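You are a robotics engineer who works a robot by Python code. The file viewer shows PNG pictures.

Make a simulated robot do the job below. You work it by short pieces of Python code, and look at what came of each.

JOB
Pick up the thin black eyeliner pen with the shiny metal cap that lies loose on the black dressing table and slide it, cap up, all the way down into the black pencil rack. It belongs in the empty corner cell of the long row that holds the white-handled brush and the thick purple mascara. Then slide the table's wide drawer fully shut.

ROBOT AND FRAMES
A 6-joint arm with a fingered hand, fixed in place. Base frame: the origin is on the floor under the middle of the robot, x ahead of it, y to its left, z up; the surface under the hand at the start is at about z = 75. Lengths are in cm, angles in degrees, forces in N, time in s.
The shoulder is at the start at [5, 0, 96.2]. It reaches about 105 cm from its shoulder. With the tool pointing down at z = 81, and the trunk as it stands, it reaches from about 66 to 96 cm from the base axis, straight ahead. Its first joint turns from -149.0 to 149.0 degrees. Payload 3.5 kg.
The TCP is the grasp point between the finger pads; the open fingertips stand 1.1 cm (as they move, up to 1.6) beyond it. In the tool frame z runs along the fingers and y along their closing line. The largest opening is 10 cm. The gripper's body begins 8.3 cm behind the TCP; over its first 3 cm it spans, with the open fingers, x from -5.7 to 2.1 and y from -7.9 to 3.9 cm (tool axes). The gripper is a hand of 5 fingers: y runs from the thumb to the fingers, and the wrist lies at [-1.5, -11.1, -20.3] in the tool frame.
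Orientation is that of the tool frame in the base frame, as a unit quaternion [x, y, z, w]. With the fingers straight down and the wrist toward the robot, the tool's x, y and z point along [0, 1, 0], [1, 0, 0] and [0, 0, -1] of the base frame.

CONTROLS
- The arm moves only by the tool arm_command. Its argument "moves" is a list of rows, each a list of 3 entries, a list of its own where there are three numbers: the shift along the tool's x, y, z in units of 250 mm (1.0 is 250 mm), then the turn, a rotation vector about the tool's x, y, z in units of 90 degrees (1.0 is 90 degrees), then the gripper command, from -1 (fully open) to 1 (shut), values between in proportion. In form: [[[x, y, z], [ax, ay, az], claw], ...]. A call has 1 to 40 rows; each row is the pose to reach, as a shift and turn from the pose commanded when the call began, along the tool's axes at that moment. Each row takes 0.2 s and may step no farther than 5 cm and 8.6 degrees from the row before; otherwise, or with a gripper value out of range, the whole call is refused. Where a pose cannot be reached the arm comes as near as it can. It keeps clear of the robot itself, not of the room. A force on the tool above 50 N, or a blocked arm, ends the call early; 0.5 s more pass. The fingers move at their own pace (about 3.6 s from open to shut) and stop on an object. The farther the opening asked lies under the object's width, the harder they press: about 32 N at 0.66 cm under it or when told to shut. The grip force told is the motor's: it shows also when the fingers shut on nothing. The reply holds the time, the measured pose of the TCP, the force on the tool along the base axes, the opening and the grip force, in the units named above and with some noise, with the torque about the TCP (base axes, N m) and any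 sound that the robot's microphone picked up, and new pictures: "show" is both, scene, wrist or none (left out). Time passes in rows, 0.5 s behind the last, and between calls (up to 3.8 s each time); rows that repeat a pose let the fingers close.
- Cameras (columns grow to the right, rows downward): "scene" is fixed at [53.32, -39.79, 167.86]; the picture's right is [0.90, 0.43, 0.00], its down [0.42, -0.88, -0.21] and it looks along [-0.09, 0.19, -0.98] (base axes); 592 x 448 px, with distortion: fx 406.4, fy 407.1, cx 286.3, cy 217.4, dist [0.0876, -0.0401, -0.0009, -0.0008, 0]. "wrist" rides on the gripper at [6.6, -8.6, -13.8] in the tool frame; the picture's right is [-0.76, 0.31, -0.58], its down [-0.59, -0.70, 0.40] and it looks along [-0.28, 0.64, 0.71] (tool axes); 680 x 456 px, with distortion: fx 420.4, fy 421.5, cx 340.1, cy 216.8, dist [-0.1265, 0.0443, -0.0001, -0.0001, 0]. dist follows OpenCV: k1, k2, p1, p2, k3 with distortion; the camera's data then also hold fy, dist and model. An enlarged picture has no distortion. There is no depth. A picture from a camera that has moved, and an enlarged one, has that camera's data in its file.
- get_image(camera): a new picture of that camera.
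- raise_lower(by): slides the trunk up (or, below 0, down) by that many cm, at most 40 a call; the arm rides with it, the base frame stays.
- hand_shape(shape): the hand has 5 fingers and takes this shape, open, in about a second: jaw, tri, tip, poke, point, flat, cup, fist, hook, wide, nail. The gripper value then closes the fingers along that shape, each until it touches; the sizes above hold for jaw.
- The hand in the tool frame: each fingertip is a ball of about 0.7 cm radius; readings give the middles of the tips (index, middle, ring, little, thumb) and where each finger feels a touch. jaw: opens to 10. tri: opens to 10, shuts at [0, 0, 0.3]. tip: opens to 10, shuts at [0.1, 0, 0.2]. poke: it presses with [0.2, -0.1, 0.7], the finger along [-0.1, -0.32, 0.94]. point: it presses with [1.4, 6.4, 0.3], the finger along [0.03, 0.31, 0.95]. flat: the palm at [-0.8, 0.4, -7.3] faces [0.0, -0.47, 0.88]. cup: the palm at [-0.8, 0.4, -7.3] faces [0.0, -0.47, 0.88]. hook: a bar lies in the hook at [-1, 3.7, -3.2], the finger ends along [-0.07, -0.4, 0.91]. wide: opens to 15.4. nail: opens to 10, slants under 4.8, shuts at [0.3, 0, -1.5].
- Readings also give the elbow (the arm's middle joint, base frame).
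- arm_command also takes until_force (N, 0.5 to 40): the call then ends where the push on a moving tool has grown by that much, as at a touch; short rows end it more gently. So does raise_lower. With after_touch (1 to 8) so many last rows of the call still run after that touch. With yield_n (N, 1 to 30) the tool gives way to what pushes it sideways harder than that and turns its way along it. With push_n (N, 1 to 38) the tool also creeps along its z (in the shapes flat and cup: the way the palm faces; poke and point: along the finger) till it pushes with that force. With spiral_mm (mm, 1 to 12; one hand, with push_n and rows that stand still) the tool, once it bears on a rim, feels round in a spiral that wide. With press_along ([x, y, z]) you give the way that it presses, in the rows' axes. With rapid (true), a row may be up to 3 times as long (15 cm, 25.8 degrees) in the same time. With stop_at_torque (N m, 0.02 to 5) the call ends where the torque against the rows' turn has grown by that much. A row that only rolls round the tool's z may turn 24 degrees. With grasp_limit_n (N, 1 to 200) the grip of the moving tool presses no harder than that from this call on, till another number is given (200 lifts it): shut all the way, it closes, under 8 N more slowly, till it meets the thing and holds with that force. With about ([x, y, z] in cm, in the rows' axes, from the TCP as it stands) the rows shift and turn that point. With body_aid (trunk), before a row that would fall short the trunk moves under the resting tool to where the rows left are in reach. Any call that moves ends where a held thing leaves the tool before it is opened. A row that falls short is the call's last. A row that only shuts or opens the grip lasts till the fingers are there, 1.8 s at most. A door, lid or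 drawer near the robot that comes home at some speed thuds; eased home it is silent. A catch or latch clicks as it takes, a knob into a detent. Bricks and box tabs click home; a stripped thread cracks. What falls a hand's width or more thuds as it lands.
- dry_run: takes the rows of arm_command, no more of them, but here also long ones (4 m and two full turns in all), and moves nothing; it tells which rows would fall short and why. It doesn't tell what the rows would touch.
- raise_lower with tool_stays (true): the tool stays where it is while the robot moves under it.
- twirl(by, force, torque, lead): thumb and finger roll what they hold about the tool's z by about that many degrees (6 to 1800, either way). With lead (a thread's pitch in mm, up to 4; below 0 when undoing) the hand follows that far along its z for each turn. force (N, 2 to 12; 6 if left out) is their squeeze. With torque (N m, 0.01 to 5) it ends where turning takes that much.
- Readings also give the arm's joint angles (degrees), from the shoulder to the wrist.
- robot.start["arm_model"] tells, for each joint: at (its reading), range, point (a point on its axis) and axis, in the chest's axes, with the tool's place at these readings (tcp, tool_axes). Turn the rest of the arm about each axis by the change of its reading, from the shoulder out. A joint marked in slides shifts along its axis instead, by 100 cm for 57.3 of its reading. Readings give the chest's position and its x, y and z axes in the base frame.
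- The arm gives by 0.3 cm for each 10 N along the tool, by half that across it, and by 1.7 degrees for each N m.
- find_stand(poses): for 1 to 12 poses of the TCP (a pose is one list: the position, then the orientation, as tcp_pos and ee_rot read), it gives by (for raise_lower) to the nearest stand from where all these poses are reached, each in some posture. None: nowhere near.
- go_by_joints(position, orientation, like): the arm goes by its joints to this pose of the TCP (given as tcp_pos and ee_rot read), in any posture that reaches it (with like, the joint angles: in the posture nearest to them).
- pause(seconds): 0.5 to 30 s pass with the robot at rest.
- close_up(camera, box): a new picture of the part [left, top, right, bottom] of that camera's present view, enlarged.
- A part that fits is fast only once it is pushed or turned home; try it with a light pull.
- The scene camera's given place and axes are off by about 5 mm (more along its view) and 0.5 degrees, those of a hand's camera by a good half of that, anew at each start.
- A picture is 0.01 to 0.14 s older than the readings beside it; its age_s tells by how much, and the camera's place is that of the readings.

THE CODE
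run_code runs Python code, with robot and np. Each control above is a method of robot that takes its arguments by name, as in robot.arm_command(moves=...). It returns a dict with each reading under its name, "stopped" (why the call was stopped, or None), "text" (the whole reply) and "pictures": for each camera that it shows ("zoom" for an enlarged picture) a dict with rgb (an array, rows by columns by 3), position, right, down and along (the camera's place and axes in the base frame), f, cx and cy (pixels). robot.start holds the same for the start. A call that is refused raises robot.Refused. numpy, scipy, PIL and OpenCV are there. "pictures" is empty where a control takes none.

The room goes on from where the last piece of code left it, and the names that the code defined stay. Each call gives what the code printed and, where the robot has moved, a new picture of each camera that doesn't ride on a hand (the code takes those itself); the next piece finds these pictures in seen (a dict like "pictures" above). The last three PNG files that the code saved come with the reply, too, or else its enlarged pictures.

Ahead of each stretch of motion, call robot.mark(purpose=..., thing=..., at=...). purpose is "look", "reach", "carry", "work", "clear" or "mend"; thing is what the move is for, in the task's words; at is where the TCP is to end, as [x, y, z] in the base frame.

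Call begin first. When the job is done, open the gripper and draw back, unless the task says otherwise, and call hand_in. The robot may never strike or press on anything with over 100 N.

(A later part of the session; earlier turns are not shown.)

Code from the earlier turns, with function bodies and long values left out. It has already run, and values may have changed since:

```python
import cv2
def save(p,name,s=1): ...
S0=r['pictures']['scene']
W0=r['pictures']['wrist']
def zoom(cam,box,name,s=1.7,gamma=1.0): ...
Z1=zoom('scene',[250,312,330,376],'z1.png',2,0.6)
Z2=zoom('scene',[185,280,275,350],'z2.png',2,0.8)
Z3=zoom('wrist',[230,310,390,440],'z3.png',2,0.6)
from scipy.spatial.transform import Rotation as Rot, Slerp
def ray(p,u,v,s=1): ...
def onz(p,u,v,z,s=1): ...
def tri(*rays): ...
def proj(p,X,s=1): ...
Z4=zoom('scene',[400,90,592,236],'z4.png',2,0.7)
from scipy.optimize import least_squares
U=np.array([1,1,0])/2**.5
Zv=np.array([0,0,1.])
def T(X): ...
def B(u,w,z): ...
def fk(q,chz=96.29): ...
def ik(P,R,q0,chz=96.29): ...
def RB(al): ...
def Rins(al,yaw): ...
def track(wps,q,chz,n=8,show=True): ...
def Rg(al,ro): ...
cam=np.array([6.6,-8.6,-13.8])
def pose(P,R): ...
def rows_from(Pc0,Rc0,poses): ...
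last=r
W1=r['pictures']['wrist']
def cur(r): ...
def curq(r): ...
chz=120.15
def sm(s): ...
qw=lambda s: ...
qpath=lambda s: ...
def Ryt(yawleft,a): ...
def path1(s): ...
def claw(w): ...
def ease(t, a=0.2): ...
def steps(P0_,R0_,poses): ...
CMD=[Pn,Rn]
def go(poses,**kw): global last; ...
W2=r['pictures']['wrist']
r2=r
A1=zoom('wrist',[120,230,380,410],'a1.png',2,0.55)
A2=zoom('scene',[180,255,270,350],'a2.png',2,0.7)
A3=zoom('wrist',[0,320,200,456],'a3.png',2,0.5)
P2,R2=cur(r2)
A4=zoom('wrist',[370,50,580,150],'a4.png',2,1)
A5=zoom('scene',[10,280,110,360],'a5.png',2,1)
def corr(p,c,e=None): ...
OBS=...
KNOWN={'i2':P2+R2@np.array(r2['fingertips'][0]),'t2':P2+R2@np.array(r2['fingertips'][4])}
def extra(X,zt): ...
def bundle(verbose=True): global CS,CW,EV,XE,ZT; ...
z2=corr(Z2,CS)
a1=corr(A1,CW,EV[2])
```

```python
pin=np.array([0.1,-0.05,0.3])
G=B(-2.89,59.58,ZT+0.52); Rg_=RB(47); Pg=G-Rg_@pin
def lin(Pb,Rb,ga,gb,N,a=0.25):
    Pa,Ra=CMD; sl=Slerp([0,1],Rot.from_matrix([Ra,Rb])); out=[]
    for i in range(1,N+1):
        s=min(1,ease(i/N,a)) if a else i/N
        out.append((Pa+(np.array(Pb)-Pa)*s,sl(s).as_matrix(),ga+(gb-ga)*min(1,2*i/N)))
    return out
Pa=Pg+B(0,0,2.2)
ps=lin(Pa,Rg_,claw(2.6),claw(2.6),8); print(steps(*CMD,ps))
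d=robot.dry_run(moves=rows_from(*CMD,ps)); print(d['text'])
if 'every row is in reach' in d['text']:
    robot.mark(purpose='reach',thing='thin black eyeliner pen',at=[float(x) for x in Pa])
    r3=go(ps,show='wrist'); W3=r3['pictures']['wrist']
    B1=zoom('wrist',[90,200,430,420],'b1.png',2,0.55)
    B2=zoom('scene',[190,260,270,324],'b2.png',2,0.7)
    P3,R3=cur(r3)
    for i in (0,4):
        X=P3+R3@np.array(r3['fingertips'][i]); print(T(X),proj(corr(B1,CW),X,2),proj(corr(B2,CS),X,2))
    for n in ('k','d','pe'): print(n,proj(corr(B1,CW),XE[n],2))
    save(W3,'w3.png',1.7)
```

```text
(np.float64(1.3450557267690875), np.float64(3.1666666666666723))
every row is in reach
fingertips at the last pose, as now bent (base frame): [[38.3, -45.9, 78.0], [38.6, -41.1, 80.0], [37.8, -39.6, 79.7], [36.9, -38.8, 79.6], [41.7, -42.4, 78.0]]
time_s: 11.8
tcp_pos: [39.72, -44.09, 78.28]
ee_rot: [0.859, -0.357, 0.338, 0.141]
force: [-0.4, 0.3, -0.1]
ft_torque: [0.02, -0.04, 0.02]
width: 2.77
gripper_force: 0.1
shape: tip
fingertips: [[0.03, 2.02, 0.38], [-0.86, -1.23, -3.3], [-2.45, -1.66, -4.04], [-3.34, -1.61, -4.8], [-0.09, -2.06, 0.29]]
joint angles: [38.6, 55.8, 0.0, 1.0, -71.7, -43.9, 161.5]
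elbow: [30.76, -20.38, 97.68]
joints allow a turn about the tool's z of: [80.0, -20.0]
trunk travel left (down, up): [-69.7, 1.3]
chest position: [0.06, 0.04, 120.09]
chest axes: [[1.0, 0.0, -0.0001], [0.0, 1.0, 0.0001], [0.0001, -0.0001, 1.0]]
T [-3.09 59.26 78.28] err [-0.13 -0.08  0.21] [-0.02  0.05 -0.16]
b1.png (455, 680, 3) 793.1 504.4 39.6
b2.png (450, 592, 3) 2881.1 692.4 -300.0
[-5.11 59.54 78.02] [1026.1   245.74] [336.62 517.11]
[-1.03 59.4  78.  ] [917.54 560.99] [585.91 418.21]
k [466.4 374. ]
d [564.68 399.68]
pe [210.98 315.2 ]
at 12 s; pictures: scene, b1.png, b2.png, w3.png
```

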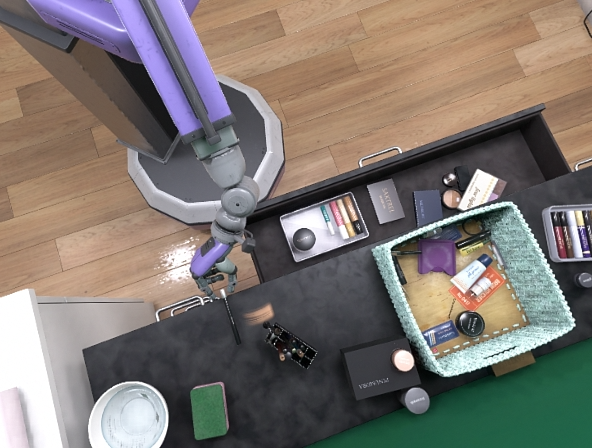

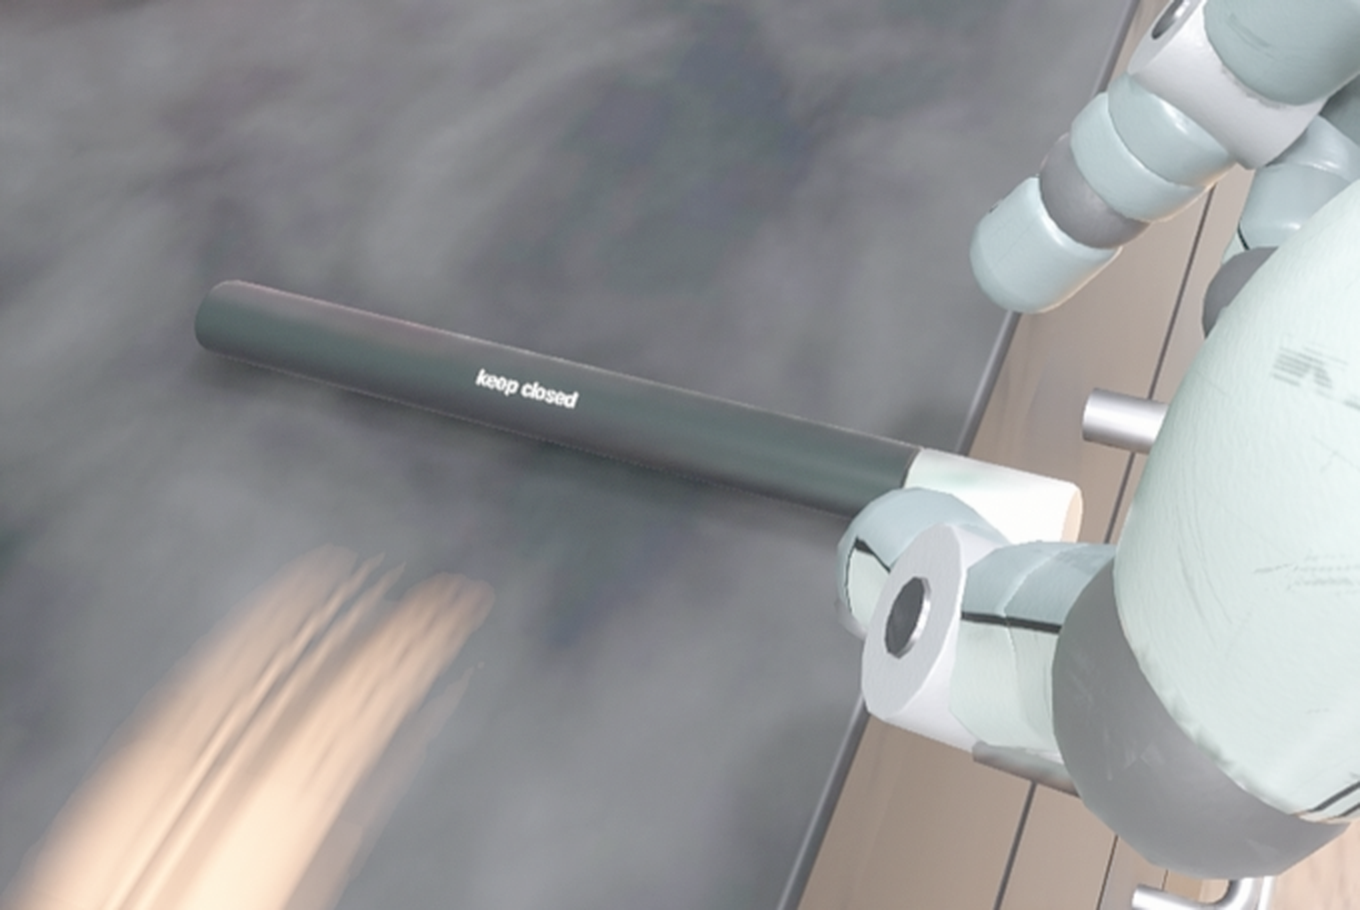

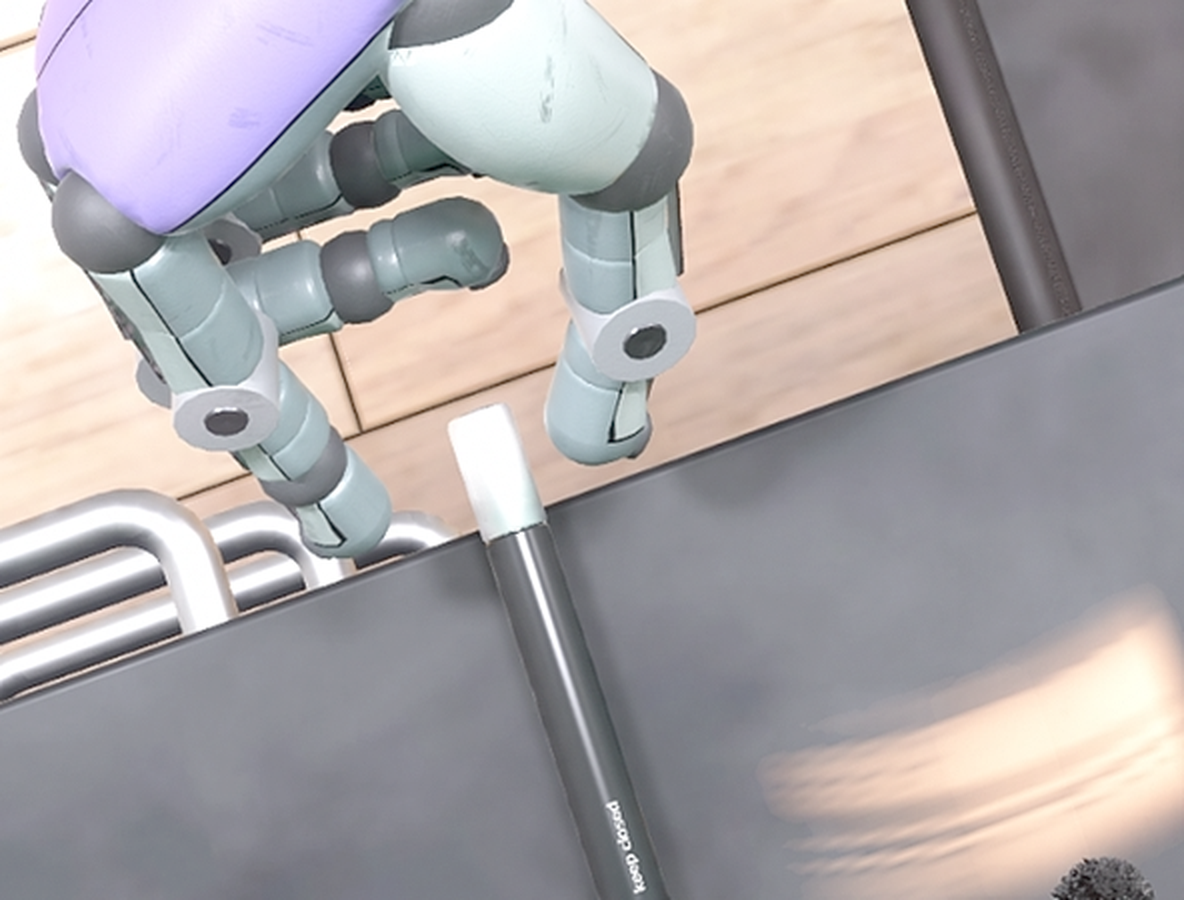

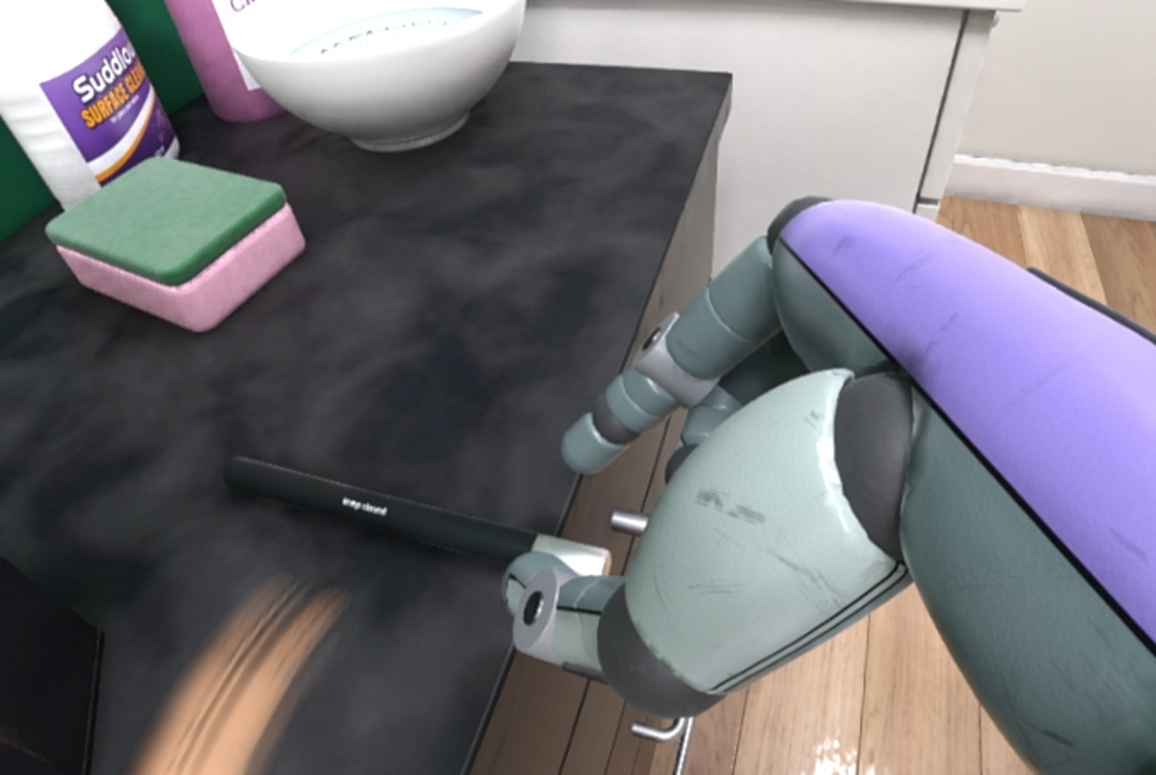

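```python
def camM(p): return np.c_[p['right'],p['down'],p['along']]
for p,(P,R) in ((W2,(P2,R2)),(W3,(P3,R3))):
    print(R.T@(p['position']-P),(R.T@camM(p)).T.ravel().round(4).tolist())
MT=(R2.T@(W2['position']-P2)+R3.T@(W3['position']-P3))/2
MR=Rot.from_matrix([R2.T@camM(W2),R3.T@camM(W3)]).mean().as_matrix()
def tcp_of(p):
    R=Rot.from_matrix(camM(p)@MR.T).as_matrix(); return p['position']-R@MT,R
for p in (W2,A1,A3,A4,W3,B1): print(T(tcp_of(p)[0]),p['along'].round(4).tolist())
for i in range(3):
    p=robot.get_image(camera='wrist')['pictures']['wrist']; print(T(tcp_of(p)[0]),p['along'].round(4).tolist())
B3=zoom('wrist',[360,0,500,94],'b3.png',1,0.7)
B4=zoom('wrist',[0,300,140,400],'b4.png',1,0.5)
```

```text
[  6.64  -8.71 -13.75] [-0.7568, 0.3076, -0.5766, -0.5886, -0.7042, 0.3969, -0.284, 0.6397, 0.7142]
[  6.63  -8.71 -13.69] [-0.7549, 0.3092, -0.5784, -0.5909, -0.7034, 0.3952, -0.2846, 0.6401, 0.7137]
[-2.85 60.08 86.2 ] [-0.432, -0.4715, -0.7688]
[-2.85 60.08 86.2 ] [-0.432, -0.4715, -0.7688]
[-2.85 60.08 86.2 ] [-0.432, -0.4715, -0.7688]
[-2.85 60.08 86.2 ] [-0.432, -0.4715, -0.7688]
[-3.09 59.26 78.25] [-0.258, -0.6492, -0.7156]
[-3.09 59.26 78.25] [-0.258, -0.6492, -0.7156]
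[-3.09 59.26 78.25] [-0.258, -0.6492, -0.7156]
[-3.09 59.26 78.25] [-0.258, -0.6492, -0.7156]
[-3.09 59.26 78.25] [-0.258, -0.6492, -0.7156]
b3.png (455, 680, 3) 1853.4 -74.8 1001.3
b4.png (455, 680, 3) 1688.8 1499.6 -344.7
at 12 s; pictures: b3.png, b4.png
```

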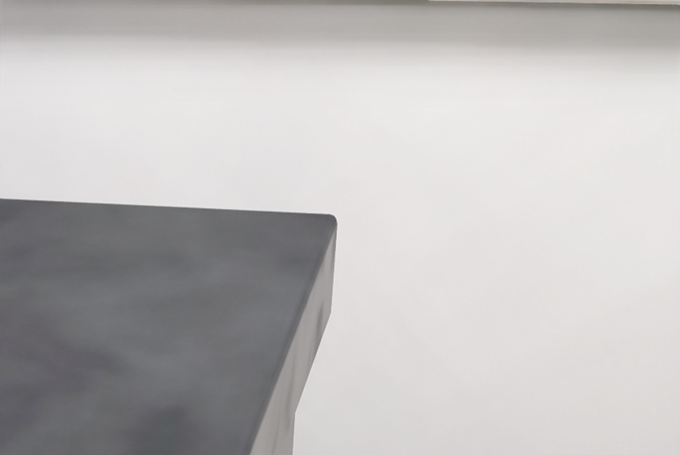

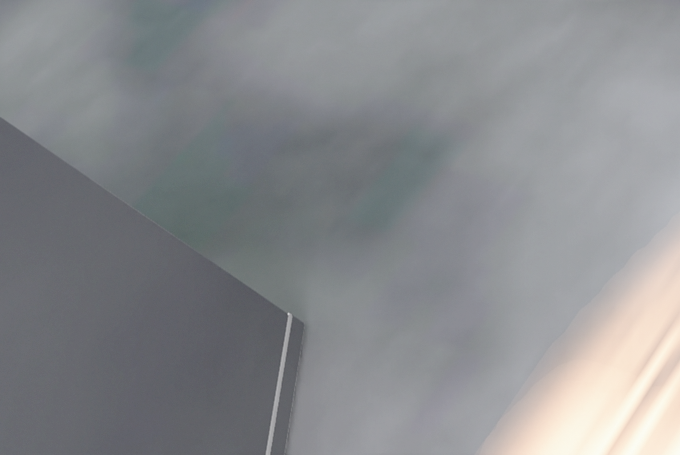

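```python
g=lambda p: cv2.cvtColor(p['rgb'],cv2.COLOR_RGB2GRAY).astype(np.float32)
for (x0,y0,x1,y1) in ((190,280,240,312),(20,80,190,200),(320,230,380,290),(400,20,450,70)):
    print(cv2.phaseCorrelate(g(W3)[y0:y1,x0:x1].copy(),g(p)[y0:y1,x0:x1].copy(),cv2.createHanningWindow((x1-x0,y1-y0),cv2.CV_32F)))
OBS+=[('k',3,B1,477,377,2,2),('d',3,B1,577,401,2,2),('pe',3,B1,218,316,2,4),('tc',3,B3,337,215,1,2),('rCb',3,B4,304,323,1,2),
      ('i3','s',B2,343,512,2,5),('i3',3,B1,1027,256,2,5),('t3','s',B2,598,415,2,5),('ce','s',Z2,485,123,2,3),('ce',3,B1,1073,522,2,6)]
KNOWN['i3']=P3+R3@np.array(r3['fingertips'][0]); KNOWN['t3']=P3+R3@np.array(r3['fingertips'][4])
bundle()
z2=corr(Z2,CS); a1=corr(A1,CW,EV[2]); b1=corr(B1,CW,EV[3]); print(EV)
print('pen',[T(onz(z2,*a,ZT+0.52,2)) for a in ((485,123),(522,232),(711,822))])
print('edge',T(onz(z2,0,406,ZT,2)),T(onz(z2,1055,30,ZT,2)),T(onz(a1,1122,180,ZT,2)),T(onz(a1,832,909,ZT,2)),T(onz(b1,966,450,ZT,2)),T(onz(b1,790,909,ZT,2)))
```

```text
((-0.0015877122580434389, -0.06800315456940709), 0.9992836573719979)
((-0.04850198581991094, 0.03564202869019084), 0.960154603322347)
((0.05923469962191774, 0.04884024326995373), 0.9841430579291449)
((0.05910985647042466, 0.040082422687753194), 0.9880728618621826)
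cost 8.071370702925922 CS [ 0.22  0.16 -1.03 -0.16 -0.01  0.02] CW [-0.09 -0.08  0.17 -0.06  0.08 -0.19] +- [0.08 0.08 0.11 0.13 0.17 0.15] zt 75.01 0.11
rA [ 63.68 -46.11  81.18] [12.42 77.64 81.18] [0.1  0.09 0.12]
rAb [ 63.69 -46.1   75.01] [12.44 77.64 75.01] [0.1  0.09 0.12]
rBb [ 53.28 -44.76  75.01] [ 6.03 69.33 75.01] [0.06 0.07 0.12]
rB [ 53.27 -44.74  81.17] [ 6.03 69.3  81.17] [0.06 0.06 0.12]
rC [ 52.74 -48.85  81.18] [ 2.75 71.83 81.18] [0.06 0.07 0.12]
rCb [ 52.74 -48.85  75.01] [ 2.75 71.84 75.01] [0.06 0.07 0.12]
rD [ 63.17 -50.19  81.18] [ 9.18 80.16 81.18] [0.1  0.1  0.13]
k [ 45.04 -49.    76.03] [-2.8  66.5  76.03] [0.04 0.06 0.11]
d [ 44.   -47.96  76.03] [-2.8  65.03 76.03] [0.04 0.06 0.12]
tc [ 17.91 -67.5   74.95] [-35.07  60.39  74.95] [0.17 0.15 0.13]
wc [  3.16 -60.23  79.9 ] [-40.36  44.82  79.9 ] [0.25 0.17 0.18]
wcb [  3.15 -60.22  77.59] [-40.35  44.81  77.59] [0.25 0.17 0.19]
box [ 73.86 -50.65  82.91] [16.42 88.04 82.91] [0.23 0.19 0.36]
pe [ 48.09 -52.29  75.55] [-2.97 70.99 75.55] [0.05 0.08 0.12]
i2 [ 38.87 -46.35  85.85] [-5.29 60.26 85.85] [0.05 0.05 0.06]
t2 [ 42.46 -42.87  85.88] [-0.29 60.34 85.88] [0.05 0.05 0.06]
i3 [ 38.51 -45.69  78.  ] [-5.07 59.54 78.  ] [0.05 0.05 0.06]
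t3 [ 41.31 -42.71  78.  ] [-0.99 59.41 78.  ] [0.05 0.05 0.06]
ce [ 39.28 -43.55  75.69] [-3.02 58.57 75.69] [0.07 0.07 0.23]
[('d', 's', [-1.2, -0.4])]
{0: array([-0.01, -0.  ,  0.  , -0.01,  0.02, -0.01]), 2: array([-0.03, -0.01, -0.01, -0.01,  0.04, -0.01]), 3: array([ 0.02, -0.  ,  0.01, -0.01, -0.02,  0.01])}
pen [array([-3.02, 58.57, 75.53]), array([-2.99, 60.56, 75.53]), array([-2.99, 70.97, 75.53])]
edge [-12.47  60.3   75.01] [ 6.81 60.36 75.01] [-11.55  60.32  75.01] [-0.37 60.27 75.01] [-3.98 60.3  75.01] [ 1.67 60.3  75.01]
at 12 s; pictures: none, as the robot has not moved
```

```python
Pt=CMD[0]+B(0.03,0.1,-2.47)
robot.mark(purpose='reach',thing='thin black eyeliner pen',at=[float(x) for x in Pt])
r=go(lin(Pt,CMD[1],claw(2.6),claw(2.6),5),until_force=3,grasp_limit_n=9)
P,R=cur(r); tips=[T(P+R@np.array(r['fingertips'][i])) for i in (0,4)]; print(tips)
mid=(tips[0]+tips[1])/2
if r['stopped'] is None and abs(mid[2]-75.53)<0.13 and abs(mid[0]+3.01)<0.2:
    r4=go([(CMD[0],CMD[1],1.0)]*2,grasp_limit_n=9)
    P4,R4=cur(r4); print([T(P4+R4@np.array(r4['fingertips'][i])) for i in (0,4)])
C1=zoom('wrist',[70,170,410,390],'c1.png',2,0.55)
C2=zoom('scene',[185,275,275,350],'c2.png',2,0.7)
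```

```text
time_s: 13.3
tcp_pos: [39.86, -44.1, 75.85]
ee_rot: [0.86, -0.357, 0.336, 0.14]
force: [0.3, 0.5, -0.7]
ft_torque: [-0.03, 0.0, -0.02]
width: 2.77
gripper_force: 0.0
shape: tip
fingertips: [[0.03, 2.02, 0.38], [-0.86, -1.23, -3.3], [-2.45, -1.66, -4.04], [-3.34, -1.61, -4.8], [-0.09, -2.06, 0.29]]
joint angles: [38.6, 53.6, 0.0, 1.8, -73.8, -43.3, 164.6]
elbow: [30.92, -20.69, 95.52]
joints allow a turn about the tool's z of: [80.0, -10.0]
trunk travel left (down, up): [-69.7, 1.3]
chest position: [0.06, 0.04, 120.09]
chest axes: [[1.0, 0.0, -0.0002], [0.0, 1.0, 0.0001], [0.0002, -0.0001, 1.0]]
T [-3.   59.37 75.85] err [-0.09 -0.04  0.25] [ 0.17  0.25 -0.11]
[array([-5.02, 59.64, 75.59]), array([-0.94, 59.5 , 75.57])]
time_s: 15.8
tcp_pos: [39.86, -44.09, 75.87]
ee_rot: [0.86, -0.357, 0.337, 0.139]
force: [0.3, 0.7, -0.4]
mean force: [-0.05, 0.01, 0.01]
ft_torque: [-0.02, 0.03, -0.02]
width: 0.71
gripper_force: 8.9
shape: tip
fingertips: [[0.14, 1.29, 0.25], [-0.79, -1.28, -3.74], [-2.35, -1.89, -4.88], [-3.06, -1.82, -5.87], [0.07, -0.75, 0.2]]
touch: [[0.04, 0.82, 0.46], -, -, -, [0.07, -0.2, 0.36]]
joint angles: [38.6, 53.6, 0.0, 1.8, -73.7, -43.3, 164.5]
elbow: [30.95, -20.78, 95.92]
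joints allow a turn about the tool's z of: [80.0, -10.0]
trunk travel left (down, up): [-69.7, 1.3]
chest position: [0.06, 0.04, 120.09]
chest axes: [[1.0, 0.0, -0.0002], [0.0, 1.0, 0.0], [0.0002, 0.0, 1.0]]
T [-2.99 59.36 75.87] err [-0.09 -0.03  0.27] [ 0.23  0.11 -0.05]
[array([-4.28, 59.63, 75.78]), array([-2.24, 59.55, 75.77])]
c1.png (455, 680, 3) 793.2 544.6 99.7
c2.png (450, 592, 3) 2467.3 634.9 -346.9
at 16 s; pictures: scene, c1.png, c2.png
```

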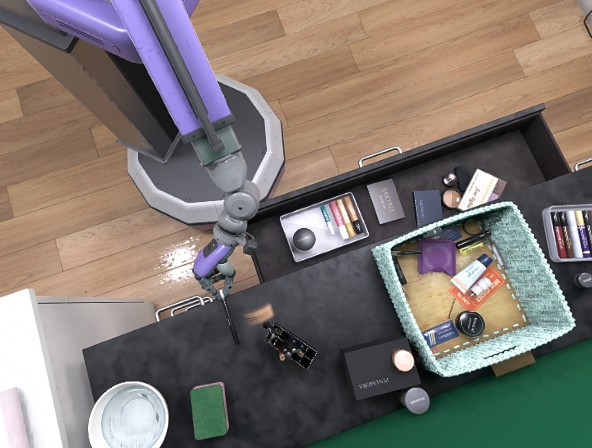

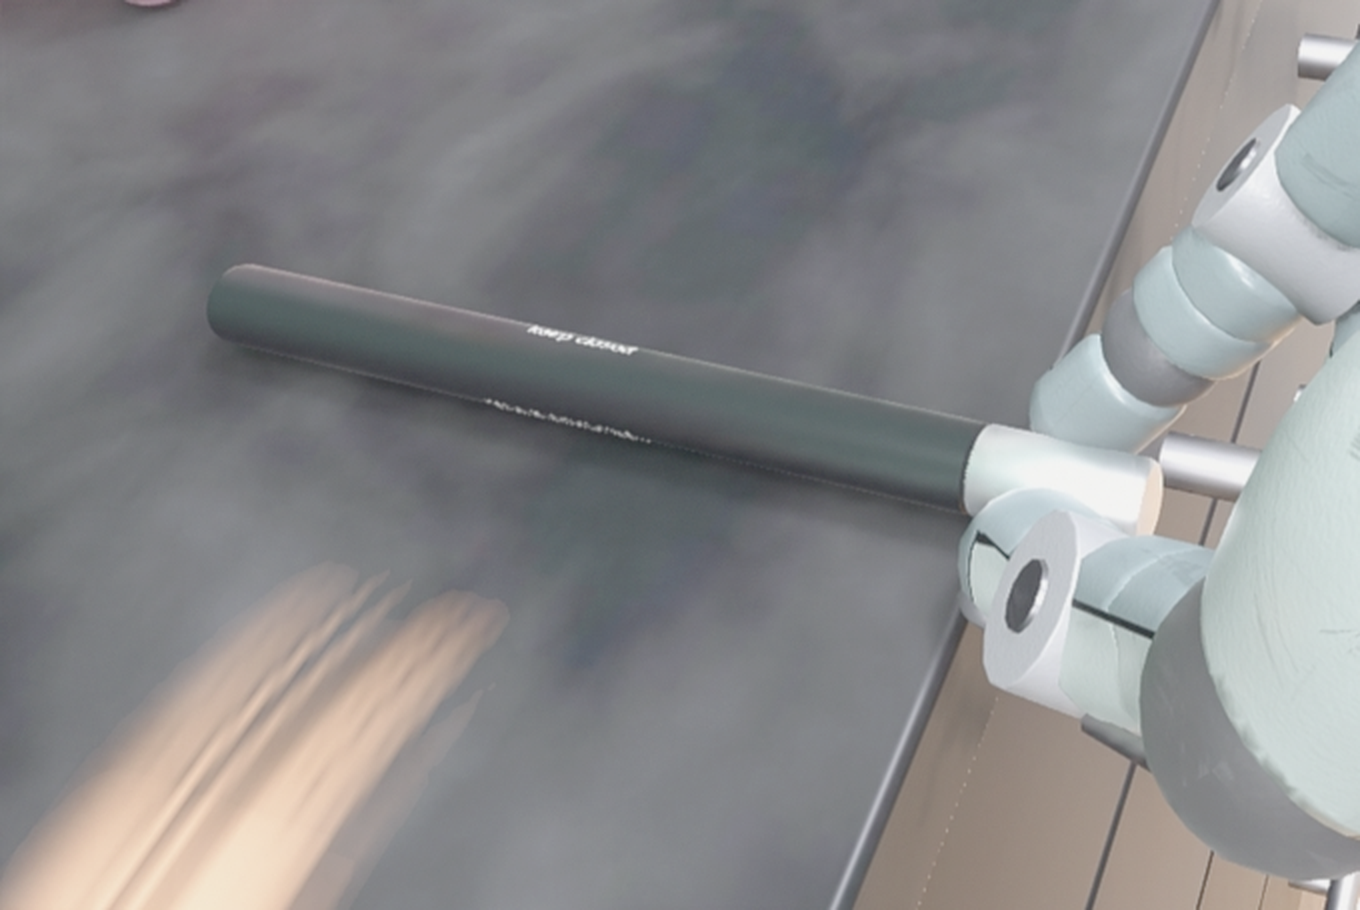

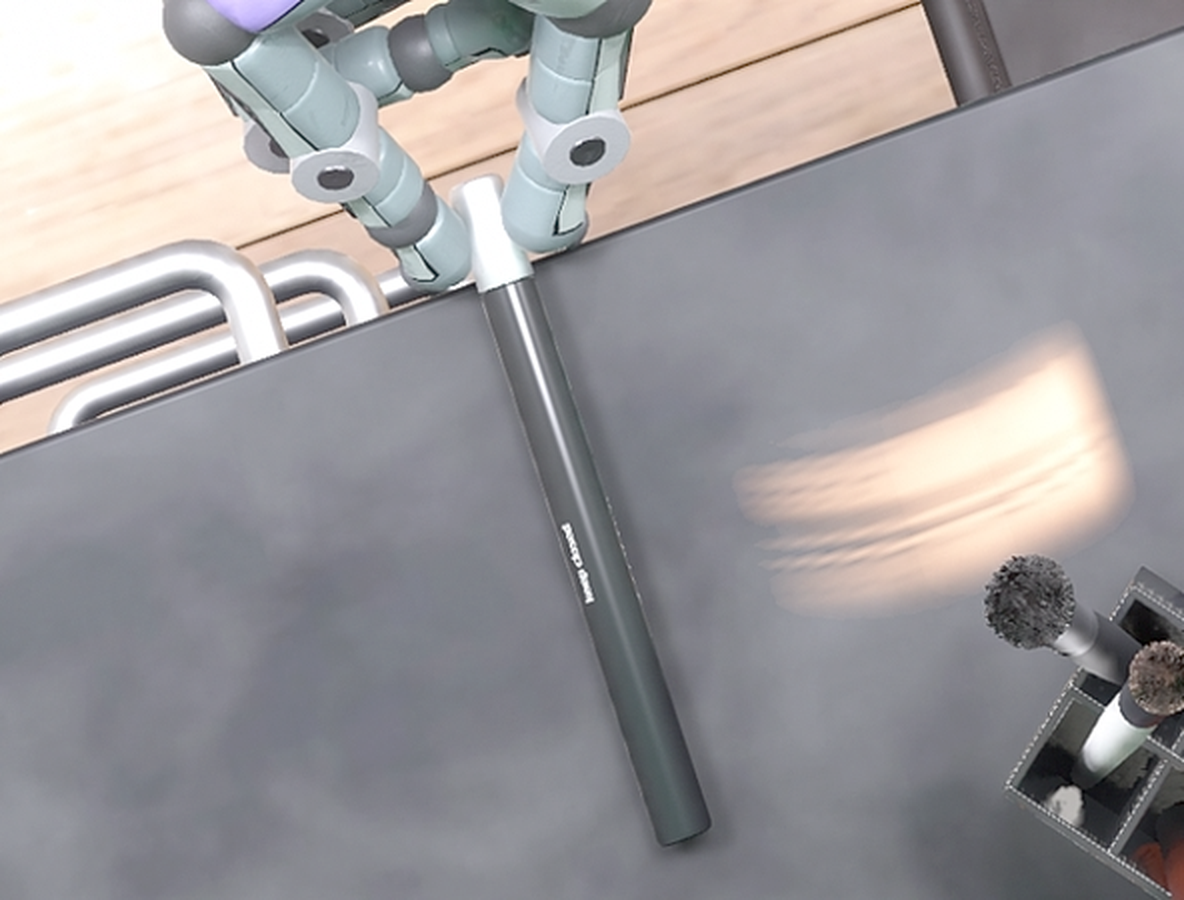

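```python
Pa,Ra=CMD[0].copy(),CMD[1].copy()
def pathL(s): return Pa+B(0,2.0*s*s,7*s), Rot.from_rotvec(U*np.radians(14*s*s)).as_matrix()@Ra
N=7
ps=[(*pathL(min(1,ease(i/N,0.3))),1.0) for i in range(1,N+1)]
q=curq(last)
for P,R,_ in ps: q=ik(P+[0,0,.25],R,q,chz); print(q)
d=robot.dry_run(moves=rows_from(*CMD,ps)); print(d['text'],steps(*CMD,ps))
if 'every row is in reach' in d['text']:
    robot.mark(purpose='carry',thing='thin black eyeliner pen',at=[float(x) for x in ps[-1][0]])
    r5=go(ps)
    D1=zoom('wrist',[70,170,410,390],'d1.png',2,0.55)
    D2=zoom('scene',[180,280,280,360],'d2.png',2,0.7)
```

```text
[ 38.48  53.95   1.72 -73.57 -43.45 164.25]
[ 38.51  55.13   1.43 -71.86 -43.9  161.91]
[ 38.61  57.3    1.15 -68.   -45.04 156.65]
[ 38.78  60.06   1.07 -62.79 -47.1  149.4 ]
[ 39.01  63.32   1.27 -56.84 -50.4  140.79]
[ 39.2   65.88   1.63 -52.53 -53.67 134.2 ]
[ 39.28  66.76   1.79 -51.14 -54.94 131.98]
every row is in reach
fingertips at the last pose, as now bent (base frame): [[40.5, -46.5, 82.6], [40.4, -42.7, 85.7], [39.6, -41.0, 85.9], [38.7, -40.3, 86.4], [41.9, -45.1, 82.7]] (np.float64(1.536118905601033), np.float64(4.012359268294299))
time_s: 17.7
tcp_pos: [41.44, -45.56, 82.67]
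ee_rot: [0.894, -0.373, 0.23, 0.096]
force: [-0.1, 0.0, 0.3]
ft_torque: [-0.01, 0.01, 0.0]
width: 0.48
gripper_force: 8.3
shape: tip
fingertips: [[0.14, 1.29, 0.25], [-0.83, -1.5, -4.78], [-2.3, -1.99, -5.42], [-3.23, -1.74, -6.17], [0.13, -0.69, 0.4]]
touch: [[0.0, 0.9, 0.4], -, -, -, [0.02, -0.18, 0.35]]
joint angles: [39.3, 66.7, 0.0, 1.8, -51.2, -55.2, 132.1]
elbow: [34.22, -23.81, 103.86]
joints allow a turn about the tool's z of: [80.0, -20.0]
trunk travel left (down, up): [-69.7, 1.3]
chest position: [0.07, 0.03, 120.09]
chest axes: [[1.0, 0.0, -0.0003], [0.0, 1.0, 0.0001], [0.0003, -0.0001, 1.0]]
T [-2.91 61.52 82.67] err [ 0.08 -0.08  0.07] [ 0.1  0.1 -0.3]
d1.png (455, 680, 3) 793.2 544.6 99.7
d2.png (450, 592, 3) 2317.3 614.1 -354.0
at 18 s; pictures: scene, d1.png, d2.png
```

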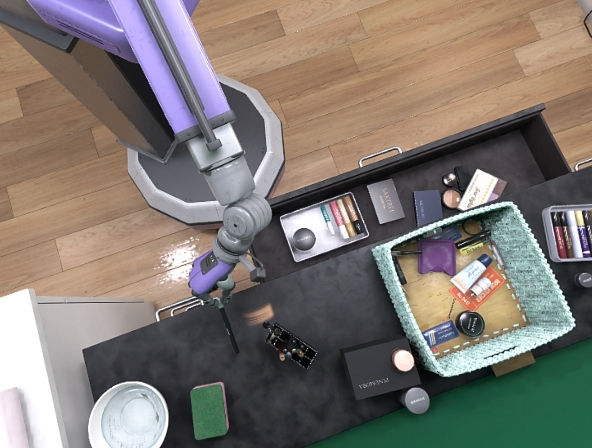

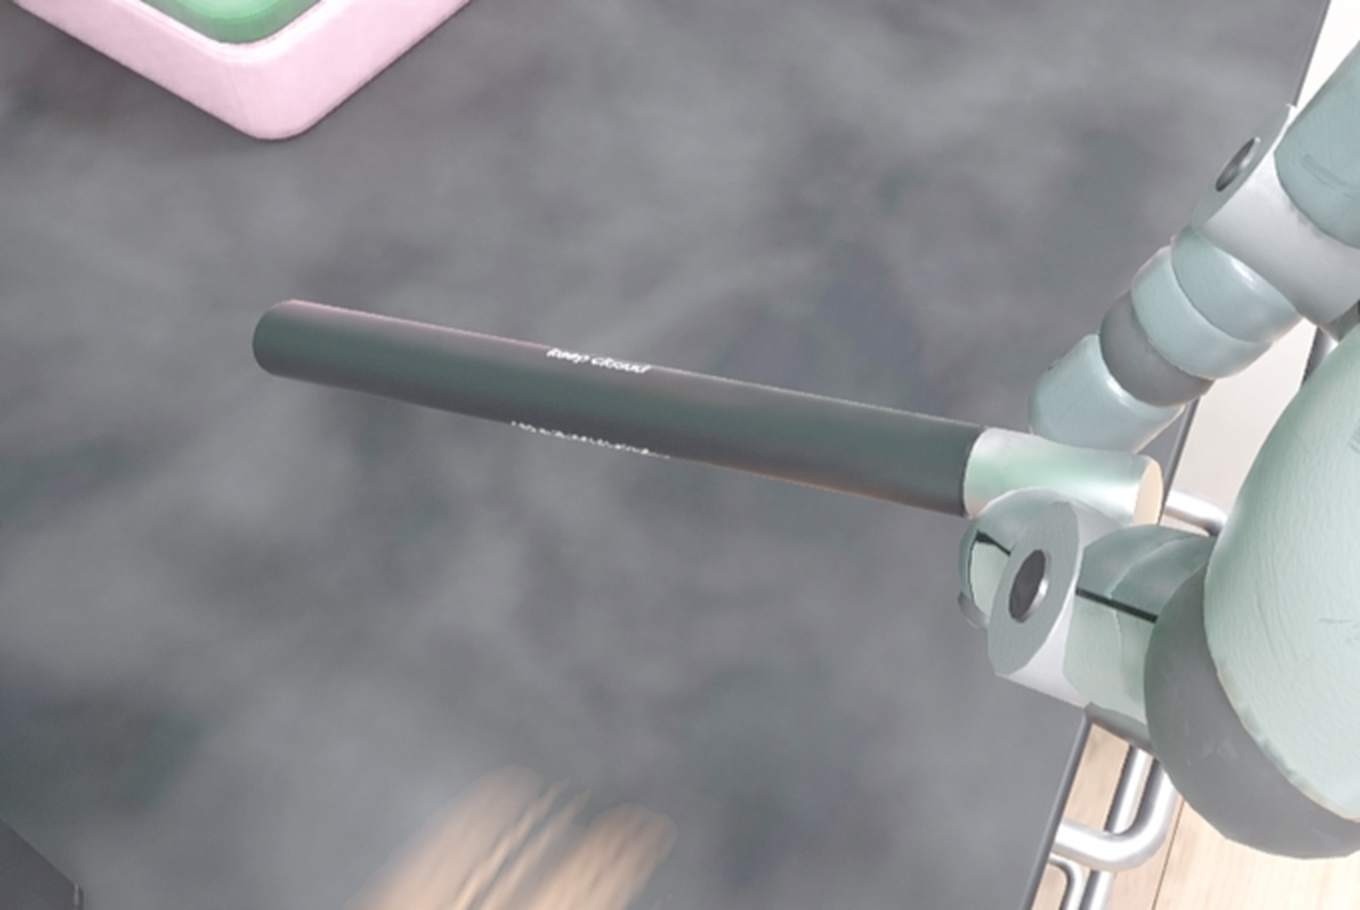

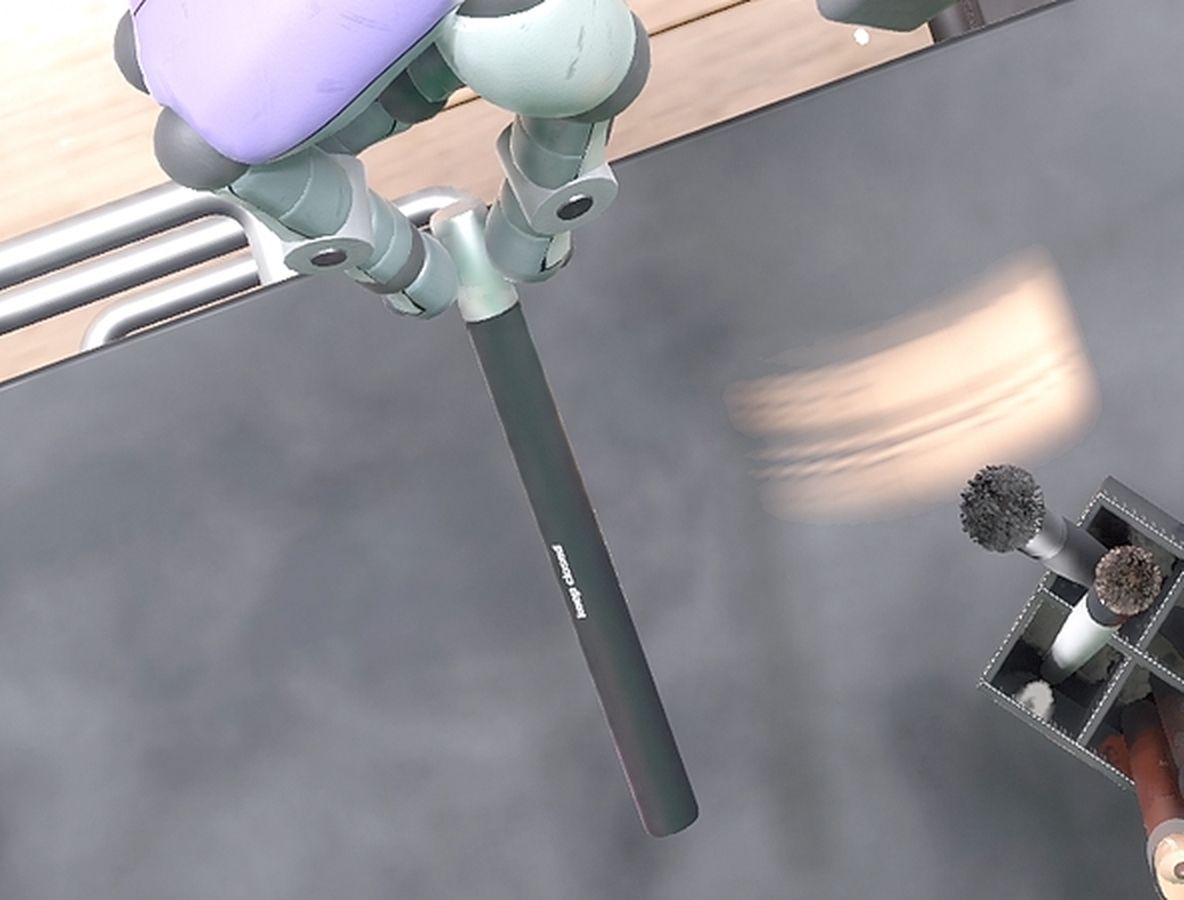

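```python
P5,R5=tcp_of(D1); print(P5,cur(r5)[0])
d1=corr(D1,CW); d2=corr(D2,CS)
E,e=tri(ray(d1,281,338,2),ray(d2,672,821,2)); Cc,e2=tri(ray(d1,1149,502,2),ray(d2,457,213,2))
Et=R5.T@(E-P5); Ct=R5.T@(Cc-P5); print(e,e2,Et,Ct,np.linalg.norm(Et-Ct))
dt=(Et-Ct)/np.linalg.norm(Et-Ct); print(dt,np.degrees(np.arctan2(dt[0],dt[2])))
z1=corr(Z1,CS); ZR=XE['rA'][2]
cc=[onz(z1,*a,ZR,2) for a in ((790,616),(903,692),(835,806),(724,728))]
print(cc); CELL=np.mean(cc,0); print('cell',CELL,[np.linalg.norm(cc[i]-cc[i-1]).round(2) for i in range(4)])
for n,a,z in (('teal',(752,603),89),('black',(772,510),87),('green',(650,548),87),('masc',(560,625),87),('red',(482,652),89),('brush',(255,180),92),('wbrush',(412,272),90)):
    X=onz(z1,*a,z,2); print(n,X,(X-CELL)[:2])
print('black top',tri(ray(z1,772,510,2),ray(corr(Z3,CW),1008,280,2)))
print('jar',tri(ray(corr(S0,CS),806,721,2),ray(corr(W1,CW),535,279,1.5)))
def Rvert(dt,yaw):
    # pen straight down, tool y along base azimuth (-135+yaw)
    a=np.radians(-135+yaw); yb=np.array([np.cos(a),np.sin(a),0]); db=-Zv
    yt=np.array([0,1.,0]); yt=yt-dt*(yt@dt); yt/=np.linalg.norm(yt)
    return np.c_[db,yb,np.cross(db,yb)]@np.c_[dt,yt,np.cross(dt,yt)].T
for yaw in (45,50,55,60):
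    R=Rvert(dt,yaw)
    print(yaw,[ik(np.r_[CELL[:2],z]-R@Et,R,np.array([28,85,17,-50,-95,45.]),chz) for z in (83,74.8)],'cam',np.r_[CELL[:2],75.2]-R@Et+R@cam)
```

```text
[ 41.18 -45.55  82.92] [ 41.44 -45.56  82.67]
[0.06, 0.06] [0.08, 0.08] [7.73 0.36 8.72] [-0.46  0.18 -0.55] 12.369177221454285
[0.66 0.01 0.75] 41.43702841822218
[array([ 61.38, -47.93,  81.18]), array([ 63.27, -48.18,  81.18]), array([ 63.04, -50.  ,  81.18]), array([ 61.17, -49.72,  81.18])]
cell [ 62.21 -48.96  81.18] [np.float64(1.8), np.float64(1.91), np.float64(1.83), np.float64(1.89)]
teal [ 60.17 -47.29  89.  ] [-2.04  1.66]
black [ 60.08 -46.28  87.  ] [-2.14  2.68]
green [ 58.8  -47.42  87.  ] [-3.41  1.54]
masc [ 58.14 -48.83  87.  ] [-4.08  0.13]
red [ 57.25 -49.35  89.  ] [-4.96 -0.39]
brush [ 52.04 -45.07  92.  ] [-10.17   3.89]
wbrush [ 54.36 -45.37  90.  ] [-7.86  3.59]
black top (array([ 60.11, -46.25,  87.03]), [0.05, 0.05])
jar (array([ 78.47, -39.99,  85.62]), [0.05, 0.05])
45 [array([ 28.59,  83.49,  18.16, -51.11, -96.33,  46.79]), array([ 28.59,  77.72,  18.93, -50.76, -92.69,  51.28])] cam [ 76.27 -40.25  92.96]
50 [array([ 28.28,  83.38,  17.38, -51.87, -92.61,  43.97]), array([ 28.28,  77.51,  18.16, -51.81, -88.98,  48.58])] cam [ 75.46 -39.06  92.96]
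55 [array([ 28.05,  83.26,  16.57, -52.46, -88.79,  41.15]), array([ 28.05,  77.29,  17.37, -52.71, -85.16,  45.9 ])] cam [ 74.55 -37.95  92.96]
60 [array([ 27.91,  83.13,  15.76, -52.88, -84.88,  38.33]), array([ 27.91,  77.05,  16.57, -53.47, -81.23,  43.23])] cam [ 73.54 -36.91  92.96]
at 18 s; pictures: none, as the robot has not moved
```

```python
for p,r in ((C1,r4),(D1,r5)):
    P,R=cur(r); print(R.T@(p['position']-P),np.degrees(Rot.from_matrix(tcp_of(p)[1]@R.T).as_rotvec()),tcp_of(p)[0]-P)
print(proj(d1,XE['rCb'],2),'obs 82,888')
print('edge D1',T(onz(d1,1330,0,ZT,2)),T(onz(d1,1034,909,ZT,2)))
c1=corr(C1,CW); print('edge C1',T(onz(c1,1220,0,ZT,2)),T(onz(c1,841,909,ZT,2)))
for (P,R) in (cur(r5),(P5,R5)):
    print([proj(d2,P+R@np.array(r5['fingertips'][i]),2) for i in (0,4)],'obs ~ (422,283),(527,247)')
c2=corr(C2,CS)
for (P,R) in (cur(r4),tcp_of(C1)):
    print([proj(c2,P+R@np.array(r4['fingertips'][i]),2) for i in (0,4)],'obs ~ (436,255),(545,215)')
r=robot.get_image(camera='wrist'); print(tcp_of(r['pictures']['wrist'])[0]); save(r['pictures']['wrist'],'w5.png',1.7); W5=r['pictures']['wrist']
print(proj(corr(W5,CW),XE['tc'],1.7))
```

```text
[  6.59  -8.64 -13.73] [-0.15  0.03 -0.18] [-0.12 -0.05  0.  ]
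[  6.55  -8.61 -13.99] [-0.28  0.17 -0.05] [-0.26  0.01  0.25]
[ 75.16 903.39] obs 82,888
edge D1 [-21.67  60.3   75.01] [-1.45 60.23 75.01]
edge C1 [-12.72  60.24  75.01] [ 1.26 60.32 75.01]
[array([430.18, 284.53]), array([536.01, 251.15])] obs ~ (422,283),(527,247)
[array([415.27, 277.85]), array([521.51, 244.5 ])] obs ~ (422,283),(527,247)
[array([442.91, 252.28]), array([546.42, 210.36])] obs ~ (436,255),(545,215)
[array([436. , 251.8]), array([539.68, 210.22])] obs ~ (436,255),(545,215)
[ 41.18 -45.55  82.92]
[727.73 146.32]
at 18 s; pictures: w5.png
```

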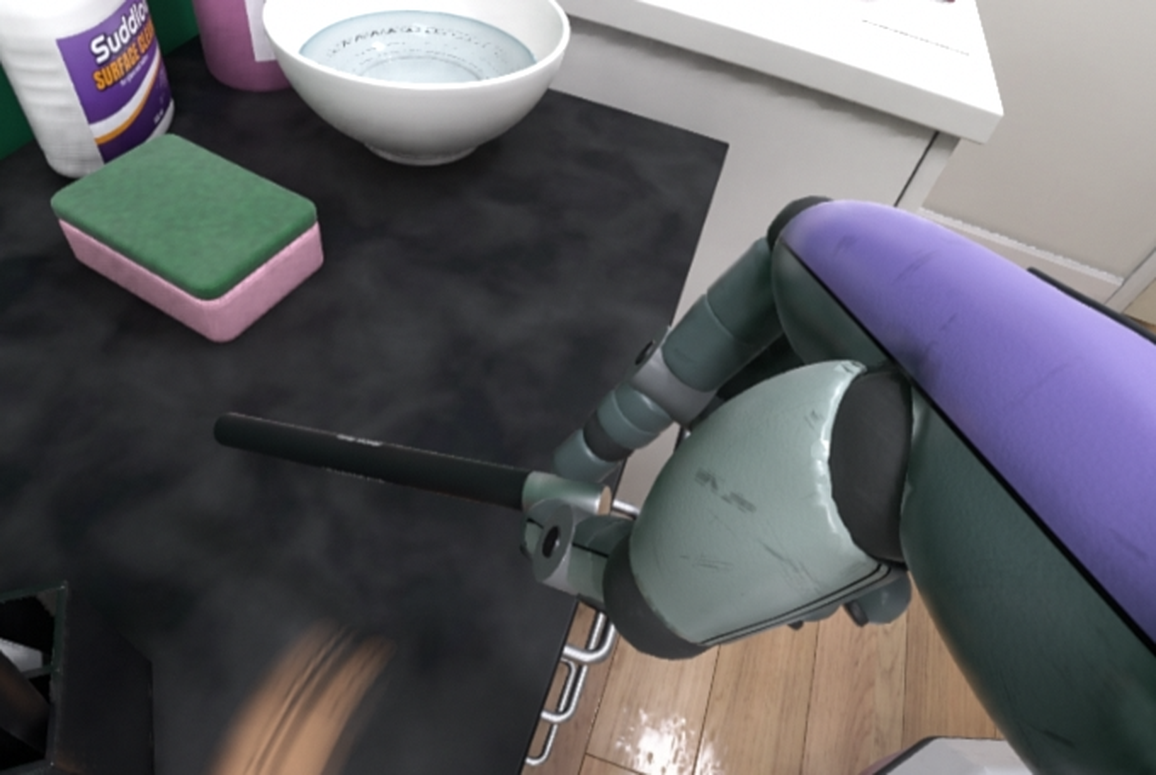

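```python
Et=np.array([7.68,0.38,8.62]); Ct=np.array([-0.55,0.27,-0.6]); dt=(Et-Ct)/np.linalg.norm(Et-Ct)
Ri=Rvert(dt,52)
Pm=(P5+cur(r5)[0])/2; Rm=Rot.from_matrix([R5,cur(r5)[1]]).mean().as_matrix()
print('offset',Pm-CMD[0])
CMD[0]=CMD[0]+np.array([-0.08,-0.05,0.2])   # standing offset between my book-keeping and the readings
obst=[((54.2,-45.9,81),(52,-45.1,92),0.8),((53.9,-47.6,81),(54.4,-45.4,91),0.7),((55.9,-48.5,81),(57.25,-49.35,89.5),0.6),((58,-48.5,81),(58.1,-48.8,87.5),0.9),((58.5,-46.8,81),(60.17,-47.29,89.5),0.6),((58.8,-46,81),(60.1,-46.25,87),0.5)]
def clear(P,R):
    pts=[P+R@(Ct+(Et-Ct)*t) for t in np.linspace(0,1,13)]
    hand=[P+R@np.array(c) for c in ([0,-1.5,0.5],[0,-3.3,-2],[0,-4.5,-5],[-5.8,4,-4],[-5.8,-3,-5],[-3,-3,-4],[-5.8,-7.9,-10],[2,-7.9,-9],cam)]
    f=lambda L:min(np.linalg.norm(np.array(L)[:,None]-np.linspace(a,b,12)[None],axis=2).min()-r_ for a,b,r_ in obst)
    return round(f(pts)-0.52,1),round(f(hand),1)
E0=CMD[0]+CMD[1]@Et; E1=np.r_[CELL[:2],ZR+2.2]
sl=Slerp([0,1],Rot.from_matrix([CMD[1],Ri]))
def pathC(s):
    c1_=E0+[3,-1,5]; c2_=E1+[0.3,-7,2.5]
    E=(1-s)**3*E0+3*(1-s)**2*s*c1_+3*(1-s)*s*s*c2_+s**3*E1
    R=sl(1-(1-s)**1.6).as_matrix(); return E-R@Et,R
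q=curq(last)
for s in np.linspace(0,1,11):
    P,R=pathC(s); q=ik(P,R,q,chz); print(round(s,1),P,P+R@Et,clear(P,R),q)
N=24
ps=[(*pathC(min(1,ease(i/N,0.25))),1.0) for i in range(1,N+1)]
d=robot.dry_run(moves=rows_from(*CMD,ps+[(ps[-1][0]-[0,0,8.6],Ri,1)])); print(d['text'],steps(*CMD,ps))
```

```text
offset [-0.05 -0.08  0.2 ]
0.0 [ 41.28 -45.53  82.8 ] [ 48.72 -53.5   78.98] (np.float64(6.8), np.float64(9.1)) [ 39.39  66.7    1.79 -51.18 -54.82 131.97]
0.1 [ 42.38 -47.06  86.08] [ 49.83 -53.8   80.39] (np.float64(6.1), np.float64(7.1)) [ 39.87  72.36   2.88 -47.43 -61.19 113.04]
0.2 [ 44.28 -48.58  88.94] [ 51.3  -54.08  81.6 ] (np.float64(5.7), np.float64(5.3)) [ 39.48  76.92   4.67 -45.91 -67.53  97.55]
0.3 [ 46.77 -49.94  91.31] [ 53.01 -54.28  82.61] (np.float64(5.3), np.float64(3.4)) [ 38.5   80.24   6.87 -45.85 -73.16  84.74]
0.4 [ 49.61 -51.05  93.16] [ 54.85 -54.35  83.41] (np.float64(4.5), np.float64(3.1)) [ 37.18  82.45   9.2  -46.64 -77.86  73.99]
0.5 [ 52.57 -51.83  94.51] [ 56.7  -54.23  83.99] (np.float64(3.5), np.float64(4.7)) [ 35.68  83.78  11.46 -47.84 -81.67  64.94]
0.6 [ 55.45 -52.2   95.38] [ 58.45 -53.87  84.35] (np.float64(2.8), np.float64(5.2)) [ 34.1   84.44  13.49 -49.17 -84.7   57.38]
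0.7 [ 58.04 -52.12  95.81] [ 60.   -53.21  84.48] (np.float64(2.8), np.float64(5.4)) [ 32.52  84.62  15.17 -50.44 -87.09  51.24]
0.8 [ 60.16 -51.53  95.84] [ 61.21 -52.21  84.36] (np.float64(2.9), np.float64(5.9)) [ 30.97  84.45  16.4  -51.51 -88.94  46.58]
0.9 [ 61.62 -50.41  95.53] [ 61.99 -50.81  84.  ] (np.float64(2.7), np.float64(5.4)) [ 29.46  84.03  17.07 -52.27 -90.37  43.58]
1.0 [ 62.19 -48.68  94.92] [ 62.21 -48.96  83.38] (np.float64(1.5), np.float64(4.7)) [ 28.02  83.43  17.05 -52.55 -91.37  42.83]
every row is in reach
fingertips at the last pose, as now bent (base frame): [[62.2, -49.9, 86.0], [64.6, -46.9, 90.4], [63.8, -46.5, 91.8], [63.7, -46.8, 93.0], [62.0, -47.9, 86.0]] (np.float64(2.0765783912580615), np.float64(6.7093526949200175))
at 18 s; pictures: scene
```

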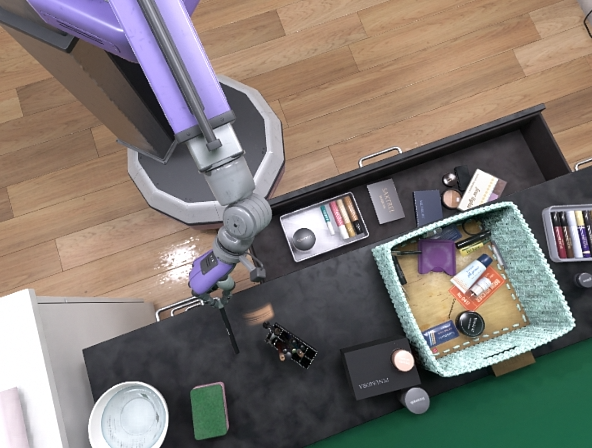

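```python
robot.mark(purpose='carry',thing='thin black eyeliner pen',at=[float(x) for x in ps[-1][0]])
r6=go(ps,show='wrist'); W6=r6['pictures']['wrist']; save(W6,'w6.png',1.7)
F1=zoom('wrist',[30,170,390,410],'f1.png',2,0.5)
F2=zoom('scene',[260,320,360,396],'f2.png',2,0.6)
print(tcp_of(W6)[0])
```

```text
time_s: 23.5
tcp_pos: [62.16, -48.56, 94.88]
ee_rot: [0.933, 0.058, -0.355, 0.015]
force: [-0.2, -0.3, 0.2]
ft_torque: [-0.01, 0.03, 0.01]
width: 0.48
gripper_force: 9.0
shape: tip
fingertips: [[0.14, 1.29, 0.25], [-0.8, -1.42, -5.04], [-2.3, -1.99, -5.42], [-3.23, -1.74, -6.17], [0.13, -0.69, 0.4]]
touch: [[-0.03, 0.89, 0.37], -, -, -, [0.02, -0.21, 0.27]]
joint angles: [28.1, 83.5, 0.0, 17.0, -52.2, -91.5, 42.8]
elbow: [64.37, -31.61, 112.5]
joints allow a turn about the tool's z of: [20.0, -90.0]
trunk travel left (down, up): [-69.7, 1.3]
chest position: [0.12, -0.07, 120.0]
chest axes: [[1.0, 0.0, -0.0009], [0.0, 1.0, 0.0003], [0.0009, -0.0003, 1.0]]
T [ 9.62 78.29 94.88] err [-0.03  0.12 -0.04] [ 0.26 -0.1  -0.17]
f1.png (455, 680, 3) 737.9 589.7 87.9
f2.png (450, 592, 3) 2422.1 155.5 -601.8
[ 62.37 -48.63  94.87]
at 24 s; pictures: scene, w6.png, f1.png, f2.png
```

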